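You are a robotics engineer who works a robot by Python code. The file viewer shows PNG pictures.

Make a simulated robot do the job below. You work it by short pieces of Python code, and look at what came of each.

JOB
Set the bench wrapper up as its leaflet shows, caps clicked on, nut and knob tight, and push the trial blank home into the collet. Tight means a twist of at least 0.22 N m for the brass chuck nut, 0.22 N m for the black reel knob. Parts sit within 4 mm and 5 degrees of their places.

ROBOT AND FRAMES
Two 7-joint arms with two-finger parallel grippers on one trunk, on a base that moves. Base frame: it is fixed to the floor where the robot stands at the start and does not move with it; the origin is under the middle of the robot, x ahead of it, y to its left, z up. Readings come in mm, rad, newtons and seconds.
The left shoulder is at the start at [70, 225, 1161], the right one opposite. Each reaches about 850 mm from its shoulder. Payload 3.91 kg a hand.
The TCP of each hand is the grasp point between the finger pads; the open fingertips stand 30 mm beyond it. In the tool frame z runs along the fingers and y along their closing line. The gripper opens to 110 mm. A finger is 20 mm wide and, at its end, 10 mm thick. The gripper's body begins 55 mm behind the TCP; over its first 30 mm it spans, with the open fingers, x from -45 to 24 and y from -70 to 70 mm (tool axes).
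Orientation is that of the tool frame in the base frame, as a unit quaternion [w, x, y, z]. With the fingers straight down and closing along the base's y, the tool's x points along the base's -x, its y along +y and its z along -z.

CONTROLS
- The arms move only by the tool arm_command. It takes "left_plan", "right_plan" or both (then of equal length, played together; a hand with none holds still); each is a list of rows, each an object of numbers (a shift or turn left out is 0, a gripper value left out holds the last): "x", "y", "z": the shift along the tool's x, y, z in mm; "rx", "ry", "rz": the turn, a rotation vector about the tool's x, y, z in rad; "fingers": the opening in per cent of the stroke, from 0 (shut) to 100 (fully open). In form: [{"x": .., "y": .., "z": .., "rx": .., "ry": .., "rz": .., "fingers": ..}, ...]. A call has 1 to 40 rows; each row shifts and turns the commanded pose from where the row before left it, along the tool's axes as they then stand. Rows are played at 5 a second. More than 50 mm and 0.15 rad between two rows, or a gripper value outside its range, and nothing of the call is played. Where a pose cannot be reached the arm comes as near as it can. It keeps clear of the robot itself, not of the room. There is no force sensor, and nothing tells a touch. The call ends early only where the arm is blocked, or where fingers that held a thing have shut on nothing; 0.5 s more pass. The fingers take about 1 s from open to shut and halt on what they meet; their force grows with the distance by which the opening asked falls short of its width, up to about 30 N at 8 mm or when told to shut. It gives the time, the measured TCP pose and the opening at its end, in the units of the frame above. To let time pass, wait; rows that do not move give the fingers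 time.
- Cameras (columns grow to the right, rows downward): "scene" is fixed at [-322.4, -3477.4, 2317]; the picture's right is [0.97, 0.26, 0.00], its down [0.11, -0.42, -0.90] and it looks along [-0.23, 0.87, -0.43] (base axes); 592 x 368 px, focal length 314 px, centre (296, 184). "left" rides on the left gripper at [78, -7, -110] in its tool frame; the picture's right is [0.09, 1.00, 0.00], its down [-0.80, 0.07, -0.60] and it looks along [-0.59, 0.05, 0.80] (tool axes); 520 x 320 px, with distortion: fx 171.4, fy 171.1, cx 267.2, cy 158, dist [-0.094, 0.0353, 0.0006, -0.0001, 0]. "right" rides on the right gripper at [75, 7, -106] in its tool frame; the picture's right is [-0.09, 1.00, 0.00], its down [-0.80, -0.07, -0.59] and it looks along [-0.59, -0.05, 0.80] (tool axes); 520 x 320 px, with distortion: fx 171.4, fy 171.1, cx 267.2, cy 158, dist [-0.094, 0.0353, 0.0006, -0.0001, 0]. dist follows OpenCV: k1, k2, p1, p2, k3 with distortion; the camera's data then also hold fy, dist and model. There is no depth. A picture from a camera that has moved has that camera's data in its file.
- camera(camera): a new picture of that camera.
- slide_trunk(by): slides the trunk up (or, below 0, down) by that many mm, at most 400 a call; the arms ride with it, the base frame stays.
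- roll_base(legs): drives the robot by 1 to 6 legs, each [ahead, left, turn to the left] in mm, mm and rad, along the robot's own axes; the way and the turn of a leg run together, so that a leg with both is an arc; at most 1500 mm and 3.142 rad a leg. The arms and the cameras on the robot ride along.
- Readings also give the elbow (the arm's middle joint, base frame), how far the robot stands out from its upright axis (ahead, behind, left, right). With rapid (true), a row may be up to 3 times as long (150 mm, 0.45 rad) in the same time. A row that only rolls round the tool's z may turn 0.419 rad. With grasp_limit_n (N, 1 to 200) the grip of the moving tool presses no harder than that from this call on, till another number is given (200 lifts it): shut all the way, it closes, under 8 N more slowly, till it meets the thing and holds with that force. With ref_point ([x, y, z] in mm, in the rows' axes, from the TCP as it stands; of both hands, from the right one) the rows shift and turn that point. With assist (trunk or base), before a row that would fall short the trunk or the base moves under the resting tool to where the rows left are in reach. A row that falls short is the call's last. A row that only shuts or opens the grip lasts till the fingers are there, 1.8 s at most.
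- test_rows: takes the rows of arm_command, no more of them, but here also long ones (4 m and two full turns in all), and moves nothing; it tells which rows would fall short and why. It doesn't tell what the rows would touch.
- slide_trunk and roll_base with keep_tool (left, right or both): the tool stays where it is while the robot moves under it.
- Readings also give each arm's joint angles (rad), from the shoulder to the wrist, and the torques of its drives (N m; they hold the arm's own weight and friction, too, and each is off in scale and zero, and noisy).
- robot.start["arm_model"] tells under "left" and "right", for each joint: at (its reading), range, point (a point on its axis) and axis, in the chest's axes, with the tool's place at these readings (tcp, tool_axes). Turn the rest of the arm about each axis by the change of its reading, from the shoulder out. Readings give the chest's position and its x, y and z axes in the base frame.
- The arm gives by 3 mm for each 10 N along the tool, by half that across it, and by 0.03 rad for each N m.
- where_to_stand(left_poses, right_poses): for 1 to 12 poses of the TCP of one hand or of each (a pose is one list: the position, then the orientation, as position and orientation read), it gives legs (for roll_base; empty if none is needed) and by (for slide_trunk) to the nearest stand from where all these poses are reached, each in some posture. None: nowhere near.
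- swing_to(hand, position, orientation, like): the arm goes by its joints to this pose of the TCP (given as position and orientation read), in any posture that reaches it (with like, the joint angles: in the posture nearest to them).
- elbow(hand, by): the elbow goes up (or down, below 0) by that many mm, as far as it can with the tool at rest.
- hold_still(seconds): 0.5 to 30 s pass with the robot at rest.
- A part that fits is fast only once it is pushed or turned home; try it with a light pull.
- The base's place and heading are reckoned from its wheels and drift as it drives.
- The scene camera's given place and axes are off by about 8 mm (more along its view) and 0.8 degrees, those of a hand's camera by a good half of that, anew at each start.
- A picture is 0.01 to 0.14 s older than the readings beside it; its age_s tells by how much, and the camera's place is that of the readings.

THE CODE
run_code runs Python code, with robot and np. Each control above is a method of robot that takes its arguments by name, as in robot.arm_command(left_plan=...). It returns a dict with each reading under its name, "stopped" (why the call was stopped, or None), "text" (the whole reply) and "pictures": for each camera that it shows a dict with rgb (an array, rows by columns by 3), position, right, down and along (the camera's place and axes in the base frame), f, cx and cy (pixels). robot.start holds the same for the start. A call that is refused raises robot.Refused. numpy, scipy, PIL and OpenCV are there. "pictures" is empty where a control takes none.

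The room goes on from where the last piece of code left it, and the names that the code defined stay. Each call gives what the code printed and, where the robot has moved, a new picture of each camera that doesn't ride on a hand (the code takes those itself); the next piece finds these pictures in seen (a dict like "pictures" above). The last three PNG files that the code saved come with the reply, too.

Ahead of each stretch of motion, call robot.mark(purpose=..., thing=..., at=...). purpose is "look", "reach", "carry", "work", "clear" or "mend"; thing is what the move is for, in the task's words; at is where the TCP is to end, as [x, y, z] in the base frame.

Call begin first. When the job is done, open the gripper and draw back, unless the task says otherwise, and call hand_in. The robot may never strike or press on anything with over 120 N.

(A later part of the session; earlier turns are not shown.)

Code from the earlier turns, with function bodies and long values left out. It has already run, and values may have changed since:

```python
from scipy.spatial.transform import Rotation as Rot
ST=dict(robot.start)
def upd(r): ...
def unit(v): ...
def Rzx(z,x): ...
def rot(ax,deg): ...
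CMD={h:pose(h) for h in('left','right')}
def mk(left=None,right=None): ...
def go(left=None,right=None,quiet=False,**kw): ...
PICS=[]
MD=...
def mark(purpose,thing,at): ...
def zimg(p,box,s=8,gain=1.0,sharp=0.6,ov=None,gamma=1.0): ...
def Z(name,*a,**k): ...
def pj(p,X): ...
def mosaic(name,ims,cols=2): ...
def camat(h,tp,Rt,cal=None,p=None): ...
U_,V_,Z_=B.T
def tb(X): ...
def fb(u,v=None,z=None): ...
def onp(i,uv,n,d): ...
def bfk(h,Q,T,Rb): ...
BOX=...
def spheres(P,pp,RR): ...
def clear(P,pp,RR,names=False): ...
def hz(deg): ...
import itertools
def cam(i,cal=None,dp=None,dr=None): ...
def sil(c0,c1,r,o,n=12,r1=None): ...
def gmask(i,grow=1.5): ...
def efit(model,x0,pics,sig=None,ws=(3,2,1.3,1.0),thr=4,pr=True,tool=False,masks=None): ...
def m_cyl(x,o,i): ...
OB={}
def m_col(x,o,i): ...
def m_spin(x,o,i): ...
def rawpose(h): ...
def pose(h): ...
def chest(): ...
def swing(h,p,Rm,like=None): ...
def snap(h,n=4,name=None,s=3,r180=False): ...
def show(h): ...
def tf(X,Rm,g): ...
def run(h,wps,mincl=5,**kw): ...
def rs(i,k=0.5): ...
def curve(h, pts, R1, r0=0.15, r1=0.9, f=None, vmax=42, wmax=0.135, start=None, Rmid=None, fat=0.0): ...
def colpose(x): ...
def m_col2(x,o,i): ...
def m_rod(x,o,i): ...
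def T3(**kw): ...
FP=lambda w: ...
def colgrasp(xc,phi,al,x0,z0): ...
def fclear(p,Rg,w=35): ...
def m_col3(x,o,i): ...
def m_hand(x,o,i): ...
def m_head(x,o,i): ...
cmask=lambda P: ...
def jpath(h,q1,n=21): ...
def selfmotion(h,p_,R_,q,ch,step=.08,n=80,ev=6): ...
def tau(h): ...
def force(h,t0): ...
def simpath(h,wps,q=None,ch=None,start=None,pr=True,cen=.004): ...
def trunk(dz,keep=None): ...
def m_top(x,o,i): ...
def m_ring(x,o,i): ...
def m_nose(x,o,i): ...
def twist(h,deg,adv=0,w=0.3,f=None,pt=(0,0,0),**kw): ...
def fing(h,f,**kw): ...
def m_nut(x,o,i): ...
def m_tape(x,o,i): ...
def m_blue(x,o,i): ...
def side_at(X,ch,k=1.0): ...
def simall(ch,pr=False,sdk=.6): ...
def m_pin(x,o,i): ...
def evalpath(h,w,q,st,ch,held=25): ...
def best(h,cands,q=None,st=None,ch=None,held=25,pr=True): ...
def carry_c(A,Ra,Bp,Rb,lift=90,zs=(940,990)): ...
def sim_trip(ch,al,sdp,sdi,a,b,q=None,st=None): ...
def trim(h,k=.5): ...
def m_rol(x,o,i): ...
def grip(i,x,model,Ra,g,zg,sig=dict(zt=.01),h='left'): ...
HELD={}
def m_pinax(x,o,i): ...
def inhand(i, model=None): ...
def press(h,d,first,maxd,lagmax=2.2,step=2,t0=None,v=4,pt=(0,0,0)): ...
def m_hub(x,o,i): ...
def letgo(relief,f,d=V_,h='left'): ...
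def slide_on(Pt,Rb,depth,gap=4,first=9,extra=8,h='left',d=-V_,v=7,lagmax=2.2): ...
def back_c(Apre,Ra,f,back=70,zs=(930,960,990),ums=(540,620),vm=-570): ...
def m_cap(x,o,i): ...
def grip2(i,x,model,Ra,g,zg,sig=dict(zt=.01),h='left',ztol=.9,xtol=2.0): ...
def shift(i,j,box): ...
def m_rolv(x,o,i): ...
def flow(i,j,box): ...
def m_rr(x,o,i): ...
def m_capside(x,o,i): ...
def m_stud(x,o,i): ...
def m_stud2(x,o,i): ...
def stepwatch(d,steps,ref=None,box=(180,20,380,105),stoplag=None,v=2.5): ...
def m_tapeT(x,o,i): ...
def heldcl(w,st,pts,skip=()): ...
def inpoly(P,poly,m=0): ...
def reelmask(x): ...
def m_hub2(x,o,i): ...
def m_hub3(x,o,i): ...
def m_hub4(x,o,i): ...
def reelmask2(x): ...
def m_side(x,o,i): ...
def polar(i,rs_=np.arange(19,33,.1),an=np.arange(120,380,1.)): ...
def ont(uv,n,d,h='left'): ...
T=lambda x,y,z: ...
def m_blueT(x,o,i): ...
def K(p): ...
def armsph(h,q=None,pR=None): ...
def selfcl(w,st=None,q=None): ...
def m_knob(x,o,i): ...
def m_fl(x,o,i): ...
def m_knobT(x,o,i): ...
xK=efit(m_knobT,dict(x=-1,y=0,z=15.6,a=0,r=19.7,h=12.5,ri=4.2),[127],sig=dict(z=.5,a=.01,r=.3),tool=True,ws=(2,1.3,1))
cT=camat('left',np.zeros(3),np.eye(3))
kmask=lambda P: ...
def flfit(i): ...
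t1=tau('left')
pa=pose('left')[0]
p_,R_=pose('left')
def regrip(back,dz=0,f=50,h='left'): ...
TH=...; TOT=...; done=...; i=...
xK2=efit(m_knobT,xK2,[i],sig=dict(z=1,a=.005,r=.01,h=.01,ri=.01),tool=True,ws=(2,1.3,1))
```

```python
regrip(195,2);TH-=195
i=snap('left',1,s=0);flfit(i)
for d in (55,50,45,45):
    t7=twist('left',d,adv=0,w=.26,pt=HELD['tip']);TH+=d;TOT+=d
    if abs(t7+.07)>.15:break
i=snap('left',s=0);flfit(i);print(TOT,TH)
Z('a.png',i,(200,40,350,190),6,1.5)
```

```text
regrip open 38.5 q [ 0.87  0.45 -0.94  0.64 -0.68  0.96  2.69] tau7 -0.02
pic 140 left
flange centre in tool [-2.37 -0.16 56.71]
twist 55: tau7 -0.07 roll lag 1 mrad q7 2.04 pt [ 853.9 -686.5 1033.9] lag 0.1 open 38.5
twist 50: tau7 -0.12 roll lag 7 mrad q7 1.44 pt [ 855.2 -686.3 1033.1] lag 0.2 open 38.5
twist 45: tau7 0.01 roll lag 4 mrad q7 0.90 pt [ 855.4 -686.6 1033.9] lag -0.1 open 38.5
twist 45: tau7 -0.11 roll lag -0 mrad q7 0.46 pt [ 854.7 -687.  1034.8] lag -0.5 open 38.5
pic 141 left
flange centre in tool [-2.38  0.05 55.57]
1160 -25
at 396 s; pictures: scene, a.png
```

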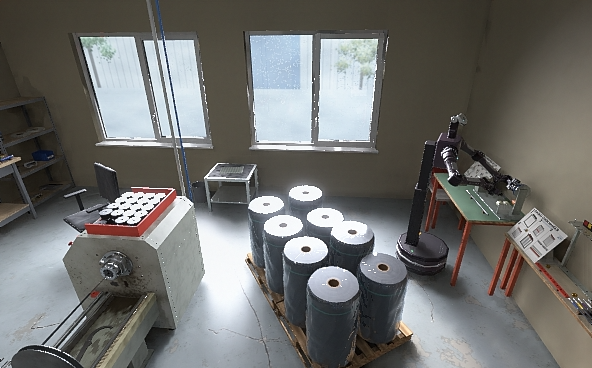

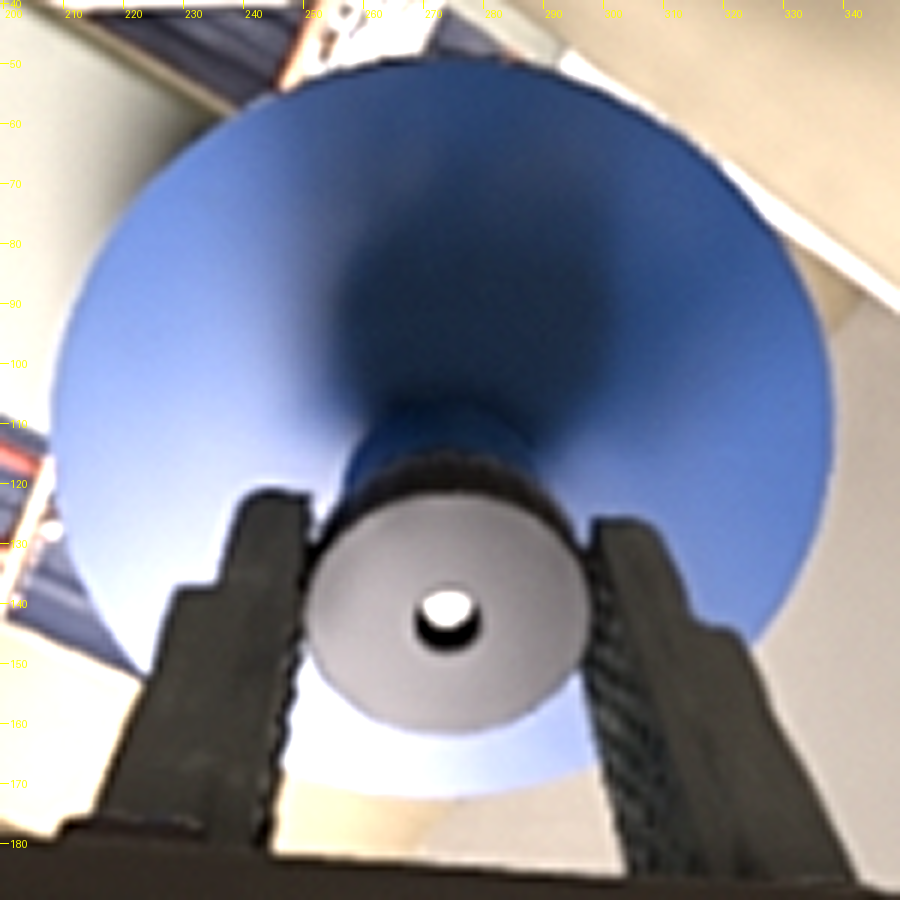

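```python
regrip(195,1.0);TH-=195
i=snap('left',1,s=0);flfit(i)
for d in (45,50,50,50):
    t7=twist('left',d,adv=0,w=.26,pt=HELD['tip']);TH+=d;TOT+=d
    if abs(t7+.07)>.15:break
i=snap('left',s=0);flfit(i);print(TOT,TH)
Z('a.png',i,(200,40,350,190),6,1.5)
```

```text
regrip open 38.5 q [ 0.88  0.45 -0.95  0.63 -0.68  0.97  2.69] tau7 0.01
pic 142 left
flange centre in tool [-2.37 -0.23 55.94]
twist 45: tau7 -0.08 roll lag 2 mrad q7 2.15 pt [ 855.6 -685.7 1034.1] lag 1.8 open 38.5
twist 50: tau7 -0.07 roll lag 4 mrad q7 1.56 pt [ 856.  -686.7 1034.5] lag 0.8 open 38.5
twist 50: tau7 -0.10 roll lag 3 mrad q7 0.95 pt [ 856.7 -688.1 1034.4] lag -0.5 open 38.5
twist 50: tau7 -0.13 roll lag 1 mrad q7 0.47 pt [ 854.8 -687.5 1034.9] lag -0.0 open 38.5
pic 143 left
flange centre in tool [-2.24 -0.1  54.85]
1355 -25
at 405 s; pictures: scene, a.png
```

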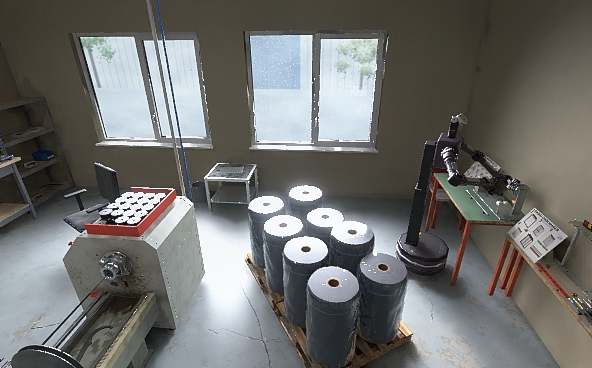

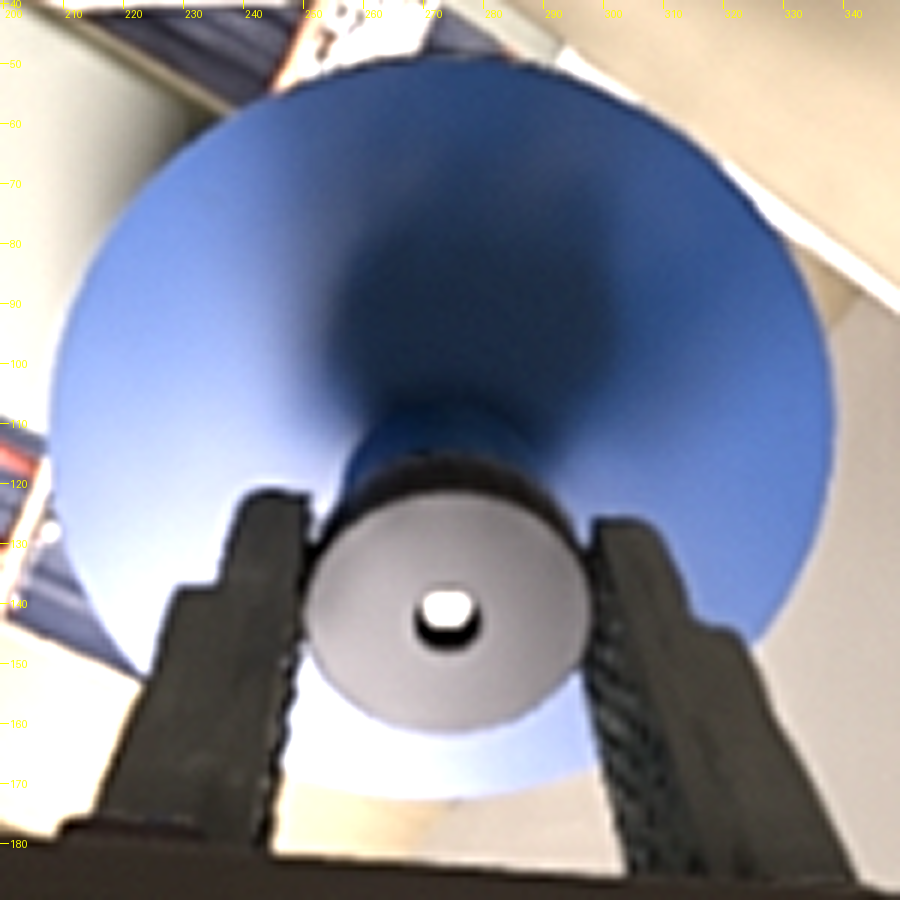

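```python
regrip(195,1.0);TH-=195
i=snap('left',1,s=0);flfit(i)
for d in (50,45,35,35,30):
    t7=twist('left',d,adv=0,w=.26,pt=HELD['tip']);TH+=d;TOT+=d
    if abs(t7+.07)>.15:break
i=snap('left',s=0);flfit(i);print(TOT,TH)
Z('a.png',i,(200,40,350,190),6,1.5)
```

```text
regrip open 38.7 q [ 0.88  0.44 -0.93  0.62 -0.7   0.96  2.66] tau7 -0.07
pic 144 left
flange centre in tool [-1.99 -0.18 54.89]
twist 50: tau7 -0.09 roll lag 4 mrad q7 2.08 pt [ 854.6 -688.2 1035.1] lag 0.3 open 38.5
twist 45: tau7 -0.76 roll lag 25 mrad q7 1.56 pt [ 857.  -687.2 1036.9] lag 1.3 open 38.4
pic 145 left
flange centre in tool [ 0.29 -0.01 54.62]
1450 -125
at 412 s; pictures: scene, a.png
```

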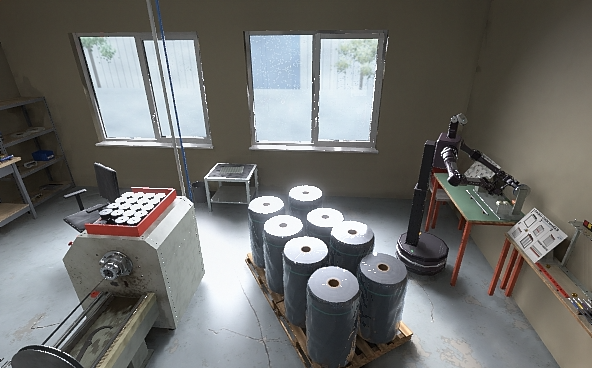

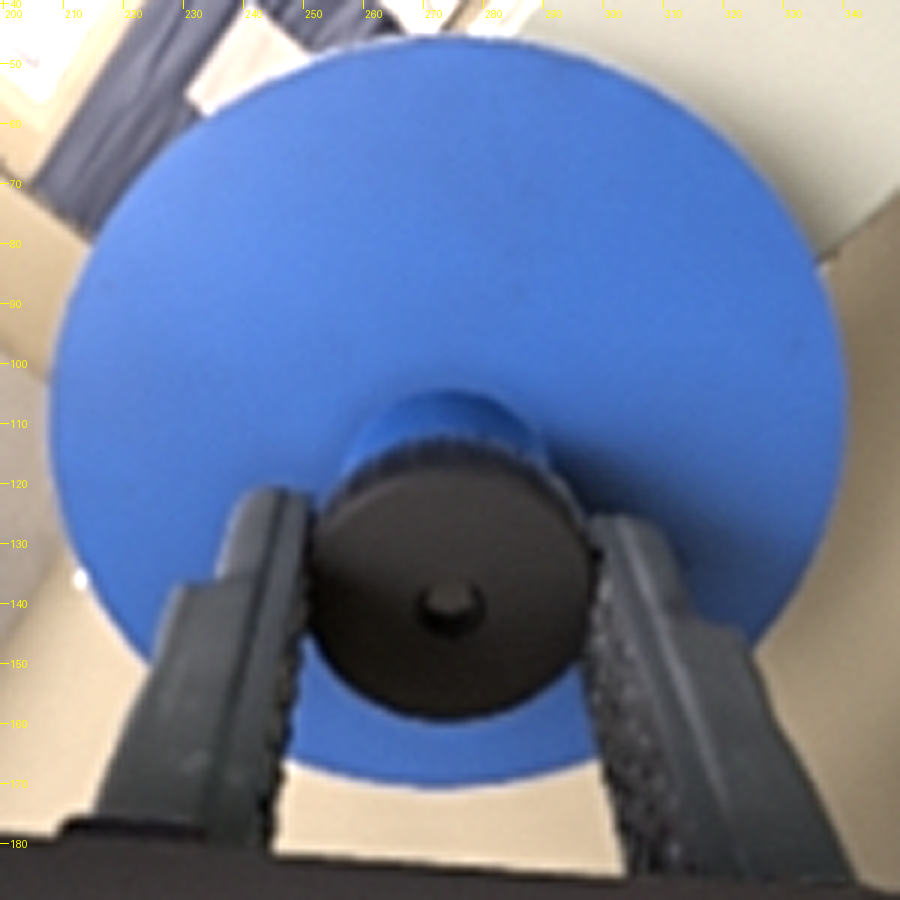

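```python
BOX['stud']=((834,-731,1013),(877,-668,1056))
NUT=fb(735.1,-378,915.5);p0,R0=CMD['left'];resL={}
for cu,cv,cz,roll in itertools.product((500,),(-300,-350),(1060,1100),(0,40,80,120)):
    C=fb(cu,cv,cz);d=unit(NUT-C);up=unit(Z_-d*(d@Z_));s=rot(d,roll)@up
    a=np.radians(17);Rq=Rzx(d*np.cos(a)+s*np.sin(a),s*np.cos(a)-d*np.sin(a));Pq=C-Rq@np.array([78,-7,-110.])
    c={}
    for um,vm,zm,(r0,r1) in itertools.product((640,720),(-520,-420),(1060,1110),((.1,.7),(.15,.98))):
        c[um,vm,zm,r0]=curve('left',[p0+V_*90,fb(um,vm,zm),Pq],Rq,r0,r1)
    print(cu,cv,cz,roll,tb(Pq).round(),tb(Rq[:,0]).round(2),end=' ');resL[cu,cv,cz,roll]=best('left',c)
```

```text
500 -300 1060 0 [ 582. -335.  959.] [ 0.22 -0.07  0.97] best (720, -520, 1110, 0.1) mg 0.00 err 38 cl 22 n 28 dq 0.18 [-0.87 -0.4   0.56  2.05 -0.61  0.25  3.  ]
500 -300 1060 40 [ 594. -308.  964.] [-0.08 -0.62  0.78] best (720, -520, 1060, 0.1) mg 0.00 err 18 cl 29 n 24 dq 0.16 [-1.15  0.56  0.13  2.06  0.25  0.31  3.  ]
500 -300 1060 80 [ 611. -294.  983.] [-0.46 -0.84  0.29] best (640, -420, 1110, 0.15) mg 0.04 err 0 cl 23 n 18 dq 0.22 [-0.49  1.62 -1.08  2.08  1.07 -0.03  2.96]
500 -300 1060 120 [ 625. -299. 1009.] [-0.73 -0.63 -0.27] best (720, -520, 1110, 0.15) mg 0.20 err 0 cl 18 n 16 dq 0.27 [-0.08  1.85 -1.32  2.26  0.75 -0.18  2.42]
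500 -300 1100 0 [ 571. -331.  990.] [ 0.32 -0.11  0.94] best (720, -520, 1110, 0.1) mg 0.00 err 51 cl 26 n 28 dq 0.20 [-0.97 -0.4   0.56  2.23 -0.62  0.08  3.  ]
500 -300 1100 40 [ 583. -305.  994.] [-0.   -0.65  0.76] best (720, -420, 1110, 0.1) mg 0.00 err 40 cl 30 n 24 dq 0.20 [-1.15  0.21  0.43  2.23 -0.25  0.17  2.92]
500 -300 1100 80 [ 602. -291. 1012.] [-0.42 -0.85  0.31] best (640, -520, 1110, 0.15) mg 0.00 err 14 cl 40 n 19 dq 0.25 [-0.35  1.82 -1.24  2.23  1.02 -0.08  3.  ]
500 -300 1100 120 [ 619. -297. 1036.] [-0.75 -0.62 -0.21] best (720, -520, 1060, 0.15) mg 0.13 err 0 cl 35 n 16 dq 0.28 [-0.02  2.03 -1.29  2.37  0.58 -0.18  2.57]
500 -350 1060 0 [ 586. -367.  957.] [ 0.25 -0.03  0.97] best (720, -520, 1110, 0.1) mg 0.00 err 28 cl 13 n 28 dq 0.14 [-0.97 -0.33  0.17  2.09 -0.06  0.24  3.  ]
500 -350 1060 40 [ 592. -339.  962.] [ 0.06 -0.63  0.78] best (720, -520, 1110, 0.1) mg 0.00 err 7 cl 40 n 24 dq 0.18 [-1.03  0.66 -0.22  2.1   0.68  0.08  3.  ]
500 -350 1060 80 [ 606. -322.  981.] [-0.27 -0.92  0.29] best (640, -520, 1060, 0.15) mg 0.19 err 0 cl 29 n 19 dq 0.24 [-0.67  1.45 -0.84  2.18  1.09 -0.25  2.81]
500 -350 1060 120 [ 621. -324. 1006.] [-0.59 -0.76 -0.26] best (720, -520, 1060, 0.15) mg 0.16 err 0 cl 22 n 17 dq 0.27 [-0.22  1.73 -1.16  2.34  0.82 -0.47  2.39]
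500 -350 1100 0 [ 574. -366.  988.] [ 0.35 -0.04  0.93] best (720, -520, 1110, 0.1) mg 0.00 err 35 cl 16 n 28 dq 0.15 [-1.1  -0.26  0.07  2.27  0.05  0.05  3.  ]
500 -350 1100 40 [ 580. -337.  992.] [ 0.15 -0.64  0.76] best (720, -520, 1110, 0.1) mg 0.00 err 23 cl 43 n 25 dq 0.18 [-1.15  0.75 -0.13  2.28  0.67 -0.08  3.  ]
500 -350 1100 80 [ 596. -321. 1010.] [-0.24 -0.92  0.31] best (640, -520, 1110, 0.15) mg 0.07 err 0 cl 45 n 20 dq 0.25 [-0.49  1.67 -1.06  2.34  1.08 -0.35  2.93]
500 -350 1100 120 [ 614. -323. 1033.] [-0.62 -0.76 -0.2 ] best (720, -420, 1060, 0.15) mg 0.05 err 0 cl 38 n 17 dq 0.23 [-0.09  1.93 -1.19  2.46  0.6  -0.49  2.62]
at 412 s; pictures: none, as the robot has not moved
```

```python
def views(X,n=8,mind=0):
    L=[]
    for i_ in range(len(PICS)):
        try:
            c_=cam(i_);uv=pj(c_,X[None])[0];d=(X-c_['position'])
            if d@c_['along']>0.45*np.linalg.norm(d) and 8<uv[0]<512 and 8<uv[1]<312 and gmask(i_)[int(uv[1]*4),int(uv[0]*4)]==0: L.append((round(np.linalg.norm(d)),i_,uv.round(),PICS[i_]['hand'],PICS[i_]['stand']))
        except Exception as e: pass
    L.sort(key=lambda a:a[0]);return L[:n]
L=views(fb(584.5,-310,829),40);print(L)
print({k:v for k,v in OB.items() if 'rod' in k})
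mosaic('a.png',[zimg(i_,(int(uv[0])-25,int(uv[1])-25,int(uv[0])+25,int(uv[1])+25),8,1.2,ov=[(pj(cam(i_),np.array([fb(584.5,-302,829),fb(584.5,-295,829)])),'magenta')]) for _,i_,uv,_h,_s in L[:8]],4)
```

```text
[(161, 64, array([403.,  68.]), 'left', 2), (161, 65, array([404.,  68.]), 'left', 2), (162, 39, array([297.,   8.]), 'left', 2), (168, 51, array([113., 131.]), 'left', 2), (168, 52, array([112., 130.]), 'left', 2), (177, 53, array([122., 127.]), 'left', 2), (189, 62, array([375.,  79.]), 'left', 2), (194, 50, array([142., 124.]), 'left', 2), (197, 37, array([290.,  40.]), 'left', 2), (272, 22, array([123., 112.]), 'right', 1), (288, 25, array([371., 168.]), 'right', 1), (289, 31, array([470.,  68.]), 'left', 2), (290, 21, array([135., 104.]), 'right', 1), (290, 24, array([372., 167.]), 'right', 1), (292, 23, array([370., 168.]), 'right', 1), (320, 13, array([353., 166.]), 'right', 1), (320, 14, array([354., 166.]), 'right', 1), (368, 17, array([422., 152.]), 'right', 1), (509, 6, array([104., 162.]), 'right', 1), (513, 5, array([100., 162.]), 'right', 0), (534, 9, array([119., 173.]), 'right', 1), (553, 0, array([221., 132.]), 'left', 0), (597, 1, array([353., 139.]), 'right', 0), (652, 28, array([111., 119.]), 'right', 1), (654, 29, array([111., 119.]), 'right', 2), (654, 58, array([111., 119.]), 'right', 2), (654, 105, array([111., 119.]), 'right', 2), (655, 38, array([111., 119.]), 'right', 2), (655, 43, array([111., 119.]), 'right', 2), (655, 76, array([111., 119.]), 'right', 2), (655, 80, array([111., 119.]), 'right', 2), (655, 96, array([111., 119.]), 'right', 2), (655, 113, array([111., 119.]), 'right', 2), (655, 115, array([110., 119.]), 'right', 2), (655, 121, array([111., 119.]), 'right', 2), (656, 34, array([110., 119.]), 'right', 2), (656, 36, array([110.,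 119.]), 'right', 2), (656, 49, array([111., 119.]), 'right', 2), (656, 55, array([111., 119.]), 'right', 2), (656, 60, array([111., 119.]), 'right', 2)]
{'rod': {'u0': np.float64(585.2586559181514), 'z0': np.float64(827.3557711381853), 'u1': np.float64(584.5592274198463), 'z1': np.float64(827.6376464641395), 'r': np.float64(5.941928710407759)}}
at 412 s; pictures: a.png
```

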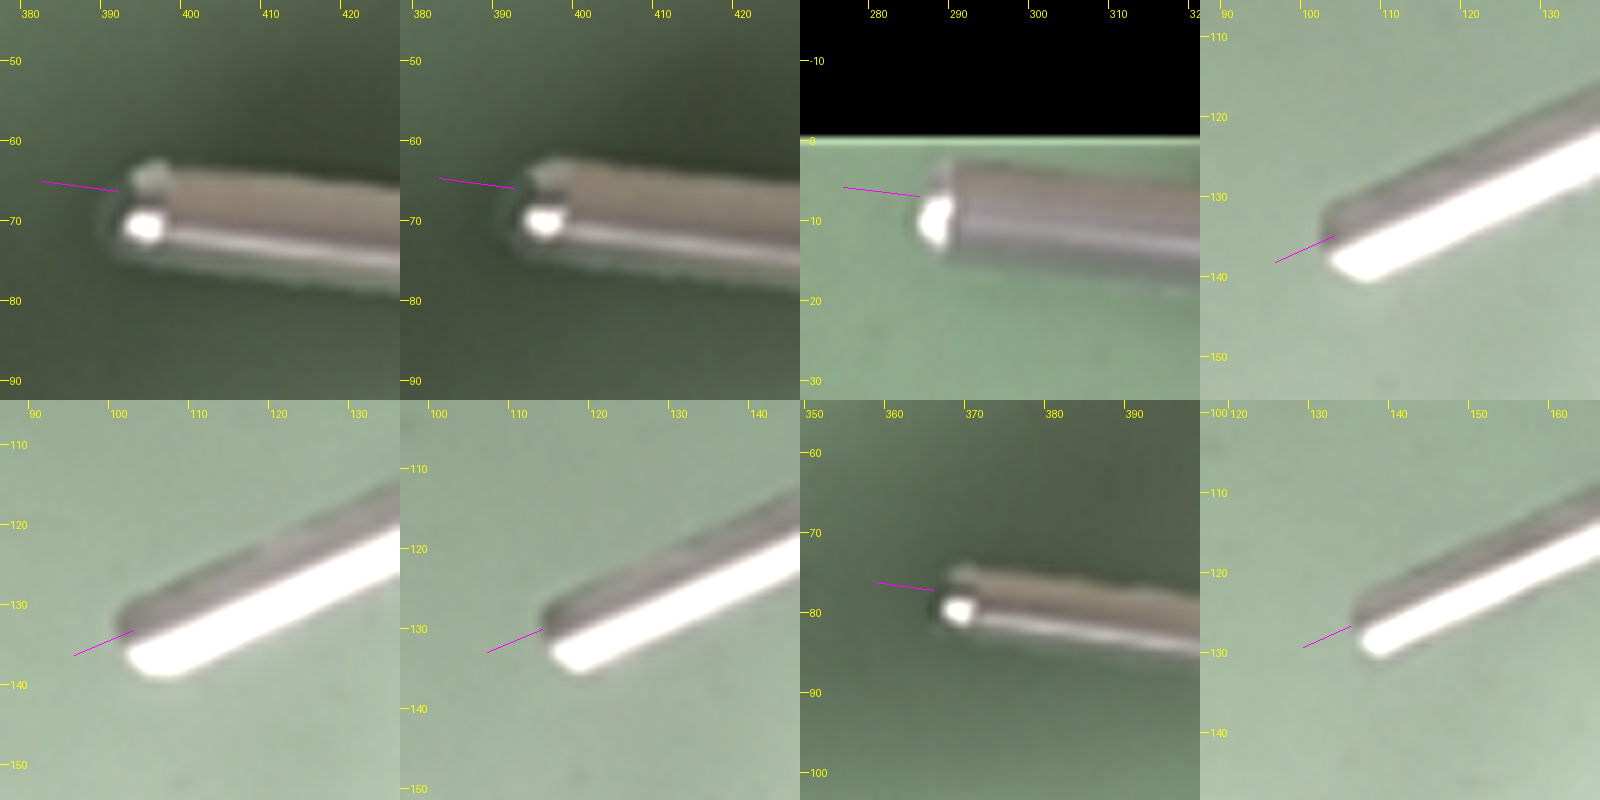

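```python
rng=np.random.default_rng(1);lo,hi=MD['left']['rng'].T;q0=np.array(ST['left_joint angles'])
Q=rng.uniform(lo+.45,hi-.45,(1500000,7));Q[:,0]=rng.uniform(-.6,.8,len(Q));Q[:,2]=rng.uniform(-1.7,-.3,len(Q));Q[:,1]=rng.uniform(.3,1.9,len(Q));Q[:,3]=rng.uniform(.8,2.05,len(Q))
out=[]
gm=gmask(122)
for s in range(0,len(Q),100000):
    q=Q[s:s+100000];pp,RR,P,A_=bfk('left',q,*chest());C=pp+RR@np.array([78,-7,-110.]);d=tb(C)-tb(NUT);el=np.degrees(np.arctan2(d[:,2],-d[:,0]))
    X=np.einsum('nji,nj->ni',RR,NUT-pp);dirn=X-[78,-7,-110];co=dirn@cT['along']/np.linalg.norm(dirn,axis=1)
    ok=(np.linalg.norm(d,axis=1)<340)&(el<35)&(d[:,1]<110)&(co>.62)&(tb(pp)[:,1]>-270)&(pp[:,2]>880)
    for k_ in np.nonzero(ok)[0]:
        uv=pj(cT,X[k_][None])[0]
        if not(35<uv[0]<485 and 25<uv[1]<150) or (uv[1]>100 and 190<uv[0]<350):continue
        Cs,r=spheres(P[k_:k_+1],pp[k_:k_+1],RR[k_:k_+1]);Cs=np.r_[tb(Cs[0]),tb(pp[k_]+np.array([[0,35,20],[0,-35,20]])@RR[k_].T)];r=np.r_[r,15,15]
        dr=(np.linalg.norm(np.maximum(0,np.maximum(np.array([575,-900,820])-Cs,Cs-np.array([740,-300,950]))),axis=1)-r).min()
        dh=(np.linalg.norm(np.maximum(0,np.maximum(np.array([500,-900,820])-Cs,Cs-np.array([740,-430,1120]))),axis=1)-r).min()
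        cl=clear(P[k_:k_+1],pp[k_:k_+1],RR[k_:k_+1])[0]
        if min(dr,dh,cl)>45: out.append((Rot.from_matrix(RR[k_]@R0.T).magnitude()+np.linalg.norm(d[k_])/200+el[k_]/50,pp[k_],RR[k_],q[k_],uv,el[k_],d[k_]))
out.sort(key=lambda a:a[0]);print(len(out))
for o_ in out[:8]:
    Pq,Rq=o_[1:3];c={}
    for um,vm,zm,(r0,r1) in itertools.product((600,680),(-480,-400),(1060,1110),((.1,.7),(.15,.98))):
        c[um,vm,zm,r0]=curve('left',[p0+V_*90,fb(um,vm,zm),Pq],Rq,r0,r1)
    print(round(o_[0],2),tb(Pq).round(),'z',tb(Rq[:,2]).round(2),'x',tb(Rq[:,0]).round(2),o_[4].round(),round(o_[5]),o_[6].round(),end=' ');resL[round(o_[0],4)]=best('left',c)
```

```text
0
at 412 s; pictures: none, as the robot has not moved
```

```python
out=[];lst=[]
for u,v,z,az,dn,ro in itertools.product((500,560,620),(-160,-210,-260),(900,950,1000),(-90,-60,-30,0),(20,45,70),range(0,360,30)):
    zz=hz(az)*np.cos(np.radians(dn))-Z_*np.sin(np.radians(dn));Rq=Rzx(zz,rot(zz,ro)@unit(Z_-zz*(zz@Z_)));Pq=fb(u,v,z)
    C=Pq+Rq@np.array([78,-7,-110.]);d=tb(C)-tb(NUT);el=np.degrees(np.arctan2(d[2],-d[0]));X=Rq.T@(NUT-Pq)
    if np.linalg.norm(d)>350 or el>38 or d[1]>150 or unit(X-[78,-7,-110])@cT['along']<.6: continue
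    uv=pj(cT,X[None])[0]
    if not(35<uv[0]<485 and 25<uv[1]<160) or (uv[1]>105 and 205<uv[0]<335):continue
    lst.append((Rot.from_matrix(Rq@R0.T).magnitude()+np.linalg.norm(d)/200+el/50,Pq,Rq,uv,el,d))
lst.sort(key=lambda a:a[0]);print(len(lst));resL={}
for o_ in lst[:90]:
    Pq,Rq=o_[1:3];w=curve('left',[p0+V_*90,fb(660,-430,1090),Pq],Rq,.12,.95);e=evalpath('left',w,q0,CMD['left'],chest())
    if e['mg']>.28 and e['err']<2:
        _,Cs,r=armsph('left',e['q'],(Pq,Rq));Cs=np.r_[tb(Cs),tb(Pq+np.array([[0,35,20],[0,-35,20]])@Rq.T)];r=np.r_[r,15,15]
        dr=(np.linalg.norm(np.maximum(0,np.maximum(np.array([575,-900,820])-Cs,Cs-np.array([740,-300,950]))),axis=1)-r).min()
        resL[len(resL)]=o_
        print(len(resL)-1,round(o_[0],2),tb(Pq).round(),'z',tb(Rq[:,2]).round(2),'x',tb(Rq[:,0]).round(2),o_[3].round(),round(o_[4]),o_[5].round(),'mg %.2f cl %.0f dr %.0f'%(e['mg'],e['cl'],dr),e['q'].round(1))
```

```text
147
0 2.57 [ 620. -260.  900.] z [ 0.81 -0.47 -0.34] x [-0.58 -0.66 -0.47] [214.  88.] -2 [-250.  114.   -9.] mg 0.33 cl 1 dr -5 [-0.4  1.3 -1.1  1.7  1.1  0.1  2.2]
1 2.75 [ 620. -260.  900.] z [ 0.61 -0.35 -0.71] x [-0.78 -0.13 -0.61] [200. 156.] 4 [-244.  141.   17.] mg 0.29 cl 4 dr -15 [ 0.   1.6 -1.4  2.   0.6 -0.2  1.8]
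2 2.98 [ 620. -260.  900.] z [ 0.61 -0.35 -0.71] x [-0.74 -0.57 -0.35] [171. 116.] 9 [-238.  107.   39.] mg 0.29 cl 4 dr -8 [-0.1  1.6 -1.3  2.   0.6 -0.2  2.3]
3 3.0 [ 620. -260.  900.] z [ 0.81 -0.47 -0.34] x [-0.5  -0.87  0.  ] [222.  57.] 7 [-242.  101.   29.] mg 0.34 cl 0 dr 10 [-0.5  1.2 -1.   1.7  1.1  0.1  2.7]
4 3.15 [ 620. -260.  900.] z [ 0.35 -0.61 -0.71] x [-0.87 -0.5   0.  ] [178. 128.] 17 [-219.  142.   67.] mg 0.40 cl 12 dr -9 [-0.   1.6 -1.3  1.8  0.4  0.2  2.6]
5 3.27 [ 620. -260.  950.] z [ 0.81 -0.47 -0.34] x [-0.5  -0.87  0.  ] [259.  59.] 18 [-242.  101.   79.] mg 0.29 cl 2 dr 21 [-0.6  1.4 -1.   1.9  1.2  0.   2.7]
6 3.33 [ 560. -260.  900.] z [ 0.35 -0.61 -0.71] x [-0.87 -0.5   0.  ] [178. 150.] 14 [-279.  142.   67.] mg 0.36 cl 43 dr -9 [-0.1  1.6 -1.4  1.9  0.6  0.2  2.5]
at 412 s; pictures: none, as the robot has not moved
```

```python
Rq=Rzx(fb(.5,-.58,-.64),fb(-.82,-.55,-.12));Pq=fb(570,-240,935)
X=Rq.T@(NUT-Pq);print(pj(cT,X[None]),tb(Pq+Rq@np.array([78,-7,-110.]))-tb(NUT))
p0,R0=CMD['left'];R0=R0@rot([0,0,1],-1.2);p0=p0+V_*1;c={}
for um,vm,zm,(r0,r1) in itertools.product((600,660),(-500,-430),(1060,1100),((.12,.7),(.15,.98))):
    c[um,vm,zm,r0]=curve('left',[p0+V_*90,fb(um,vm,zm),Pq],Rq,r0,r1,start=(p0,R0))
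w,e=best('left',c,st=(p0,R0));print(selfcl(w,(p0,R0)));assert e['cl']>15 and e['err']<5 and e['mg']>.15
mark('clear','black reel knob',Pq)
go(left=[dict(p=p0,R=R0),dict(f=56)],quiet=True)
run('left',w)
i=snap('left');j=snap('right')
```

```text
[[203.539 116.848]] [-281.971  154.019   85.208]
best (660, -500, 1060, 0.15) mg 0.38 err 0 cl 44 n 17 dq 0.23 [-0.25  1.71 -1.36  1.97  0.83  0.14  2.49]
340.00111608112627
sim left clear (44, 'spin') margin 0.38 err 0.0 [-0.21  1.71 -1.4   1.97  0.82  0.15  2.49] elb [ 466.  -50. 1388.]
left at [ 570.2 -238.7  935.6] err [0.2 1.3 0.6] rot err [-7.  5.  0.] open 56.3 
   q [-0.072  1.712 -1.529  1.969  0.808  0.164  2.489] tau [ 2.49 12.05  0.56  2.96  1.29  0.3   0.  ] elbow [ 459.  -42. 1393.]
pic 146 left
pic 147 right
at 417 s; pictures: scene, l.png, r.png
```

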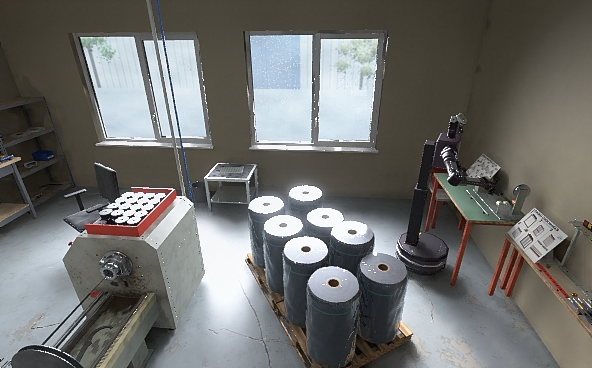

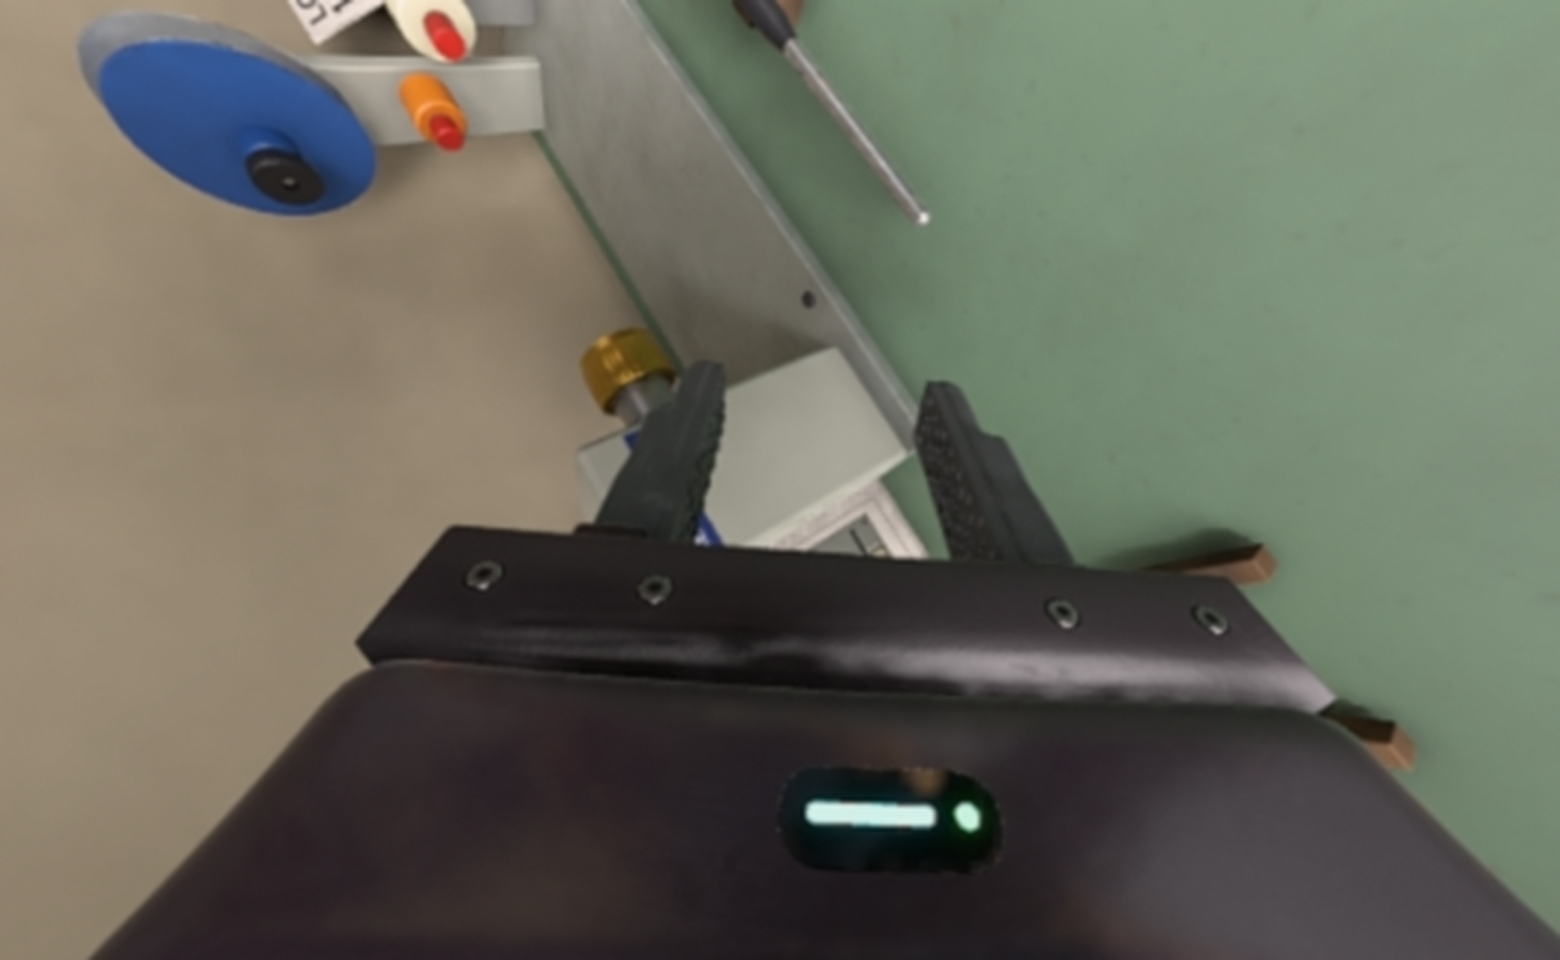

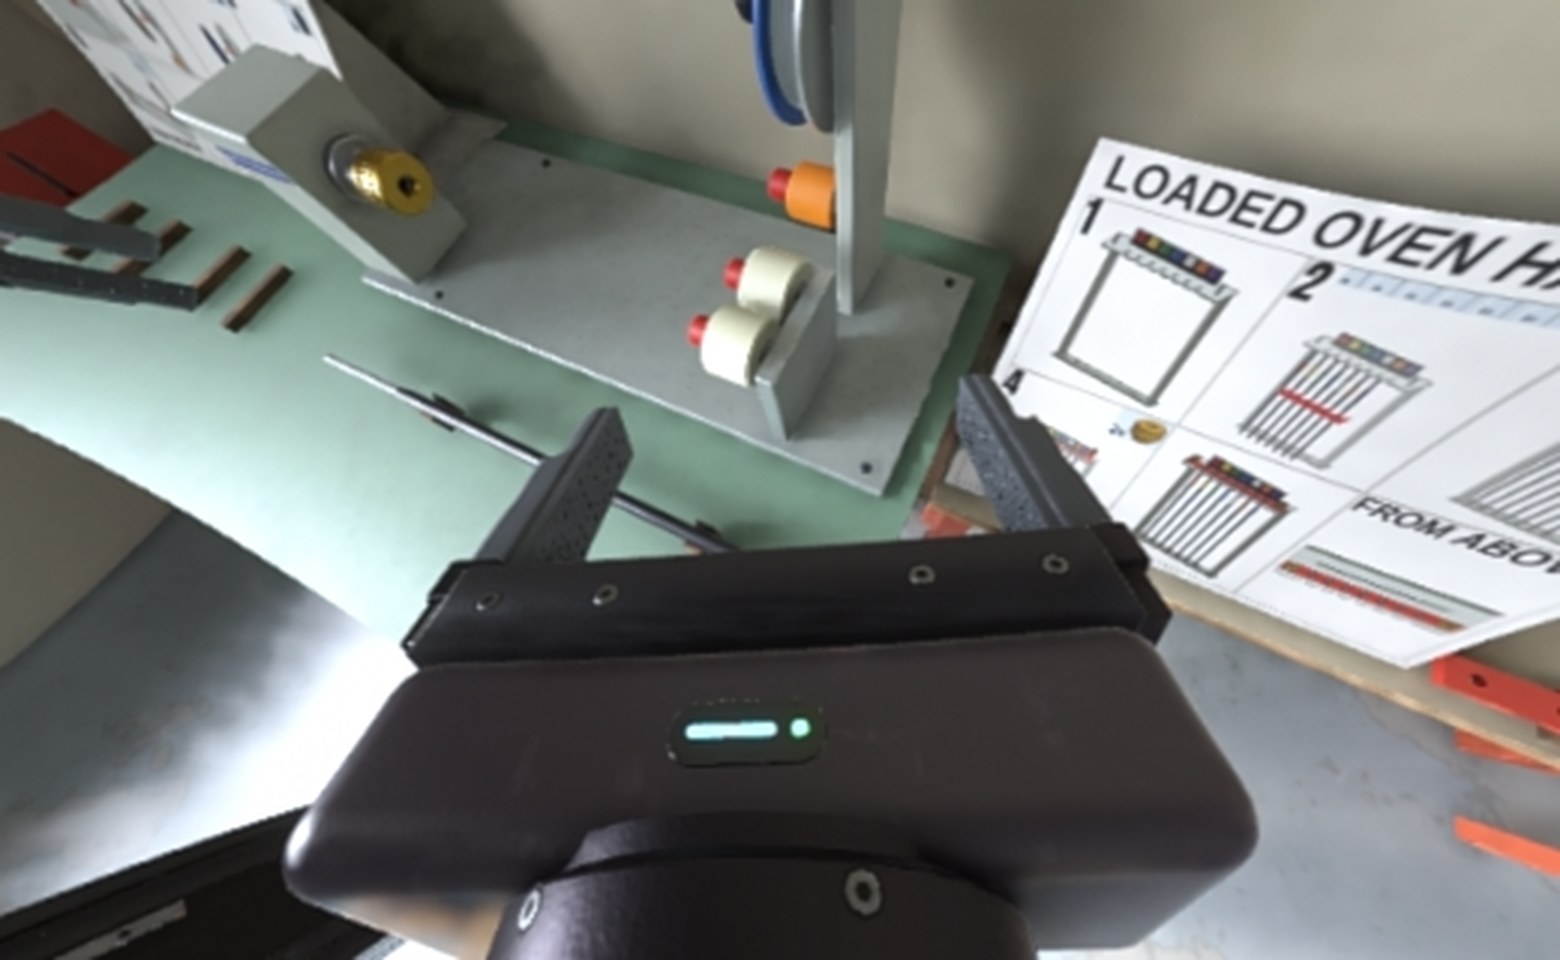

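```python
print('poster corner',T3(p146=(106,14.3),p147=(367,46)))
print('tip',T3(p146=(307.7,72.5),p147=(108.5,118.3),p64=(391.5,68),p51=(103,135.5)))
print('shoulder',T3(p146=(262,13),p147=(133,130.5)))
for uv in((144,131),(155,138),(151,143),(143,139)):print('rest',tb(onp(147,uv,Z_,822)).round())
BETA=48;gr=np.array([0,0,19.])
def Rrod(rho,be=BETA):
    dn=-Z_*np.cos(np.radians(rho))+U_*np.sin(np.radians(rho));b=np.radians(be);return Rzx(dn*np.cos(b)+V_*np.sin(b),V_*np.cos(b)-dn*np.sin(b))
BOXrod=BOX.pop('rod',None)
p0,R0=CMD['right'];print(tb(p0),tb(pose('right')[0]),ST['right_joint angles'])
for rho in(0,10,18):
    Ra=Rrod(rho);A=tf(fb(585,-445,828),Ra,gr);Ap=A+rot(V_,-rho)@Z_*45
    c={}
    for zm,(r0,r1) in itertools.product((960,1000),((0,.7),(0,.95))): c[zm,r0,r1]=curve('right',[fb(575,-520,zm),Ap],Ra,r0,r1,f=32)
    w,e=best('right',c);q=simpath('right',[dict(p=A,R=Ra)],q=e['q'],start=(Ap,Ra))
    for rho2 in(15,25,35):
        Rb=Rrod(rho2);B_=tf(fb(735,-445-85,915.5),Rb,gr)
        print('   ',rho2,end=' ');simpath('right',curve('right',[A+Z_*60,A+Z_*125-V_*90,B_+Z_*40,B_],Rb,start=(A,Ra))+[dict(p=B_+V_*60)],q=q,start=(A,Ra))
```

```text
poster corner (array([ 900.6, -878.6,  961.8]), array([0.7, 0.7]))
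tip (array([ 583.9, -303.4,  830.3]), array([2.5, 0.8, 2.2, 0.9]))
shoulder (array([ 584.1, -407.2,  831.2]), array([0.1, 0.1]))
rest [ 597. -429.  822.]
rest [ 593. -475.  822.]
rest [ 576. -473.  822.]
rest [ 576. -443.  822.]
[ 597.168 -818.637 1057.1  ] [ 596.345 -819.309 1057.7  ] [0.684, 1.143, -1.091, 1.983, -0.429, -0.093, -2.046]
best (1000, 0, 0.95) mg 0.29 err 0 cl 97 n 13 dq 0.15 [ 0.87  0.03 -1.58  1.07 -0.79  0.17 -2.71]
sim right clear (52, 'table') margin 0.21 err 0.0 [ 0.83 -0.06 -1.64  0.87 -0.73  0.26 -2.8 ] elb [ 374. -787. 1168.]
    15 sim right clear (47, 'flange') margin 0.07 err 0.0 [ 1.07 -0.28 -1.68  0.47 -0.68  0.51 -2.87] elb [ 426. -738. 1233.]
    25 sim right clear (52, 'pins') margin 0.00 err 0.4 [ 1.02 -0.12 -1.63  0.73 -0.55  0.33 -2.97] elb [ 411. -781. 1214.]
    35 sim right clear (50, 'pins') margin 0.00 err 2.5 [ 1.01 -0.04 -1.73  0.89 -0.32  0.27 -2.98] elb [ 401. -804. 1208.]
best (960, 0, 0.95) mg 0.17 err 0 cl 96 n 13 dq 0.12 [ 0.81  0.13 -1.58  1.24 -0.65  0.04 -2.83]
sim right clear (51, 'table') margin 0.09 err 0.0 [ 0.78  0.04 -1.62  1.03 -0.6   0.14 -2.91] elb [ 354. -810. 1155.]
    15 sim right clear (47, 'flange') margin 0.06 err 0.0 [ 1.07 -0.28 -1.68  0.47 -0.69  0.5  -2.88] elb [ 426. -738. 1233.]
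    25 sim right clear (52, 'pins') margin 0.00 err 0.7 [ 1.02 -0.12 -1.63  0.73 -0.55  0.33 -2.97] elb [ 411. -781. 1214.]
    35 sim right clear (50, 'pins') margin 0.00 err 1.8 [ 1.01 -0.04 -1.73  0.89 -0.32  0.27 -2.98] elb [ 401. -804. 1208.]
best (960, 0, 0.95) mg 0.05 err 0 cl 92 n 13 dq 0.11 [ 0.76  0.2  -1.59  1.34 -0.53 -0.03 -2.96]
sim right clear (50, 'table') margin 0.00 err 0.8 [ 0.74  0.1  -1.64  1.12 -0.47  0.08 -3.  ] elb [ 340. -823. 1148.]
    15 sim right clear (47, 'flange') margin 0.03 err 0.0 [ 1.08 -0.28 -1.69  0.47 -0.68  0.51 -2.87] elb [ 426. -739. 1233.]
    25 sim right clear (52, 'pins') margin 0.00 err 0.3 [ 1.02 -0.12 -1.63  0.73 -0.55  0.33 -2.97] elb [ 411. -781. 1214.]
    35 sim right clear (50, 'pins') margin 0.00 err 1.6 [ 1.01 -0.04 -1.73  0.89 -0.32  0.27 -2.98] elb [ 401. -804. 1208.]
at 417 s; pictures: none, as the robot has not moved
```

```python
L=views(fb(584.5,-445,822),30);print([(a[0],a[1]) for a in L])
ims=[]
for _,i_,uv,_h,_s in L[:24:3]:
    ov=[(pj(cam(i_),np.array([fb(575,v,830),fb(594,v,830)])),col) for v,col in((-380,'lime'),(-407,'cyan'),(-445,'magenta'),(-480,'yellow'))]
    ims.append(zimg(i_,(int(uv[0])-66,int(uv[1])-66,int(uv[0])+66,int(uv[1])+66),3,1.2,ov=ov))
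mosaic('a.png',ims,4)
```

```text
[(130, 51), (130, 52), (141, 53), (163, 50), (202, 16), (209, 45), (227, 39), (240, 44), (256, 37), (288, 62), (303, 73), (304, 74), (413, 7), (424, 6), (428, 5), (431, 9), (550, 28), (552, 29), (552, 58), (552, 96), (552, 105), (552, 113), (552, 115), (553, 34), (553, 36), (553, 38), (553, 43), (553, 49), (553, 63), (553, 67)]
at 417 s; pictures: a.png
```

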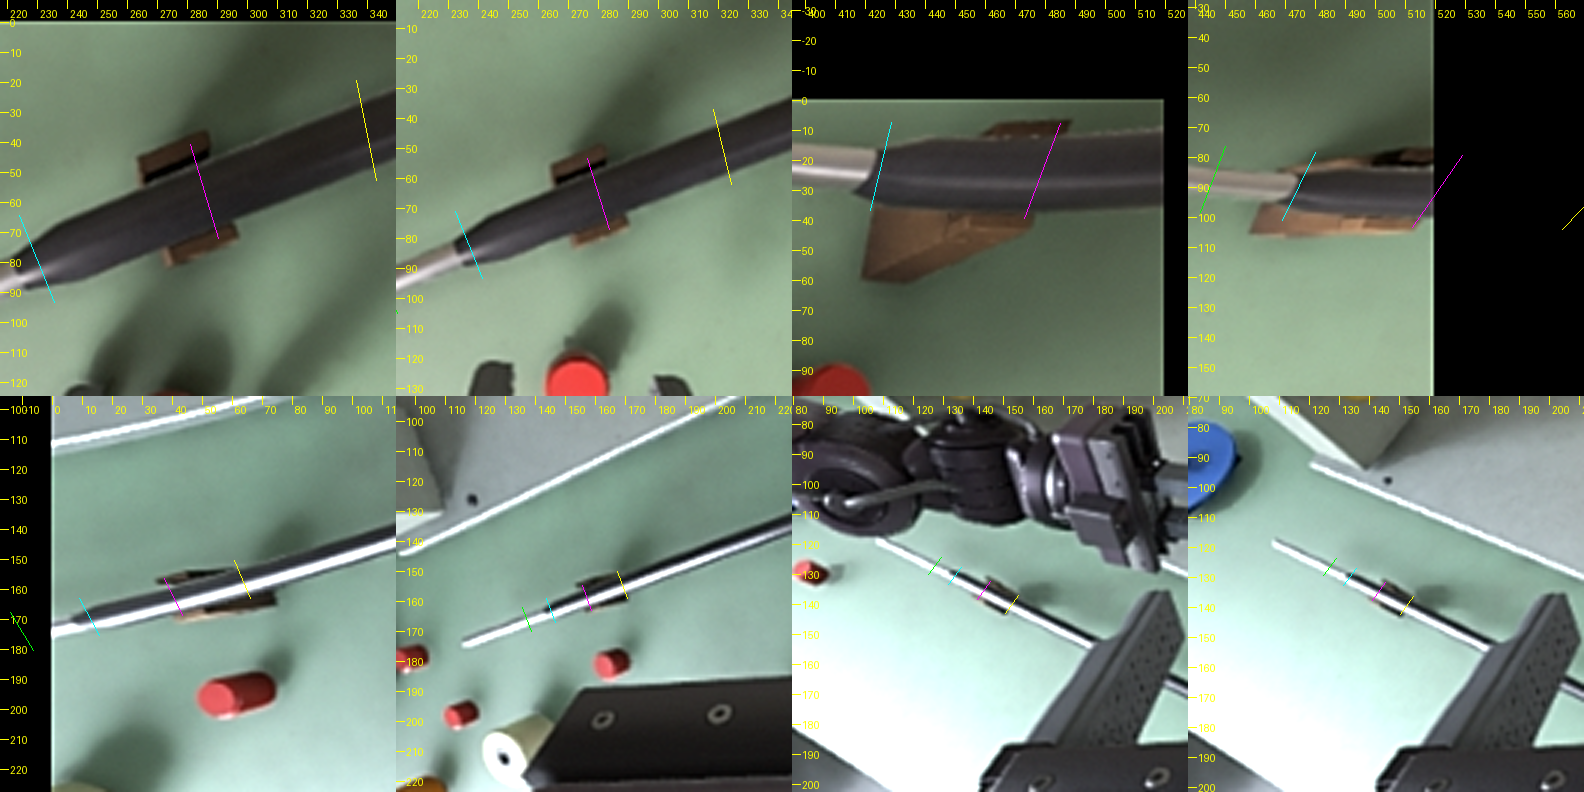

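```python
BETA=52;gr=np.array([0,0,22.]);VG=-468
cR=camat('right',np.zeros(3),np.eye(3));Rr=Rrod(0,BETA)
print(pj(cR,np.array([gr+Rr.T@V_*d for d in(165,171,180)])))
for rho in(0,8):
    Ra=Rrod(rho,BETA);A=tf(fb(584.5,VG,829),Ra,gr);Ap=A+Z_*42
    c={}
    for zm,(r0,r1) in itertools.product((960,1000),((0,.7),(0,.95))): c[zm,r0,r1]=curve('right',[fb(575,-530,zm),Ap],Ra,r0,r1,f=32)
    w,e=best('right',c);q=simpath('right',[dict(p=A,R=Ra)],q=e['q'],start=(Ap,Ra))
    for rho2 in(0,8,15):
        Rb=Rrod(rho2,BETA);B_=tf(fb(735,VG-85,915.5),Rb,gr);w2=curve('right',[A+Z_*60,A+Z_*125-V_*90,B_+Z_*40,B_],Rb,start=(A,Ra))+[dict(p=B_+V_*70)]
        print('   ',rho2,end=' ');simpath('right',w2,q=q,start=(A,Ra))
        seqs,pl,n_=mk(right=w+[dict(p=A)]+w2);print('    ',n_,robot.test_rows(**pl)['text'][:300])
```

```text
[[256.126  22.78 ]
 [255.963  19.613]
 [255.722  14.961]]
best (960, 0, 0.95) mg 0.24 err 0 cl 91 n 12 dq 0.15 [ 0.87  0.1  -1.58  1.08 -0.77  0.28 -2.76]
sim right clear (49, 'table') margin 0.17 err 0.0 [ 0.83  0.01 -1.64  0.88 -0.72  0.37 -2.83] elb [ 368. -806. 1167.]
    0 sim right clear (10, 'flange') margin 0.00 err 27.2 [ 1.05 -0.4  -2.39  0.13  0.    1.1  -1.91] elb [ 418. -705. 1221.]
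     24 right hand would fall short: row 23, 24 (row 23: the arm would meet the robot's body; short by 11.0 mm and 0.0 rad; the last pose is in reach with the trunk moved by -150.0 mm; with assist the robot looks for a place from which the rows are in reach)
    8 sim right clear (27, 'flange') margin 0.00 err 1.5 [ 1.09 -0.4  -1.99  0.21 -0.54  0.9  -2.6 ] elb [ 427. -703. 1237.]
     24 every row is in reach
    15 sim right clear (32, 'pins') margin 0.06 err 0.0 [ 1.07 -0.26 -1.72  0.44 -0.65  0.63 -2.88] elb [ 425. -745. 1231.]
     24 every row is in reach
best (960, 0, 0.95) mg 0.15 err 0 cl 91 n 12 dq 0.14 [ 0.83  0.16 -1.57  1.18 -0.67  0.2  -2.85]
sim right clear (49, 'table') margin 0.08 err 0.0 [ 0.79  0.09 -1.62  1.   -0.62  0.28 -2.92] elb [ 351. -824. 1158.]
    0 sim right clear (10, 'flange') margin 0.00 err 27.2 [ 1.05 -0.4  -2.39  0.13  0.    1.1  -1.91] elb [ 418. -705. 1221.]
     24 right hand would fall short: row 23, 24 (row 23: the arm would meet the robot's body; short by 11.0 mm and 0.0 rad; the last pose is in reach with the trunk moved by -150.0 mm; with assist the robot looks for a place from which the rows are in reach)
    8 sim right clear (27, 'flange') margin 0.00 err 1.6 [ 1.09 -0.4  -1.99  0.21 -0.54  0.9  -2.6 ] elb [ 427. -703. 1237.]
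     24 every row is in reach
    15 sim right clear (32, 'pins') margin 0.05 err 0.0 [ 1.07 -0.26 -1.71  0.44 -0.66  0.63 -2.88] elb [ 425. -745. 1231.]
     24 every row is in reach
at 417 s; pictures: scene
```

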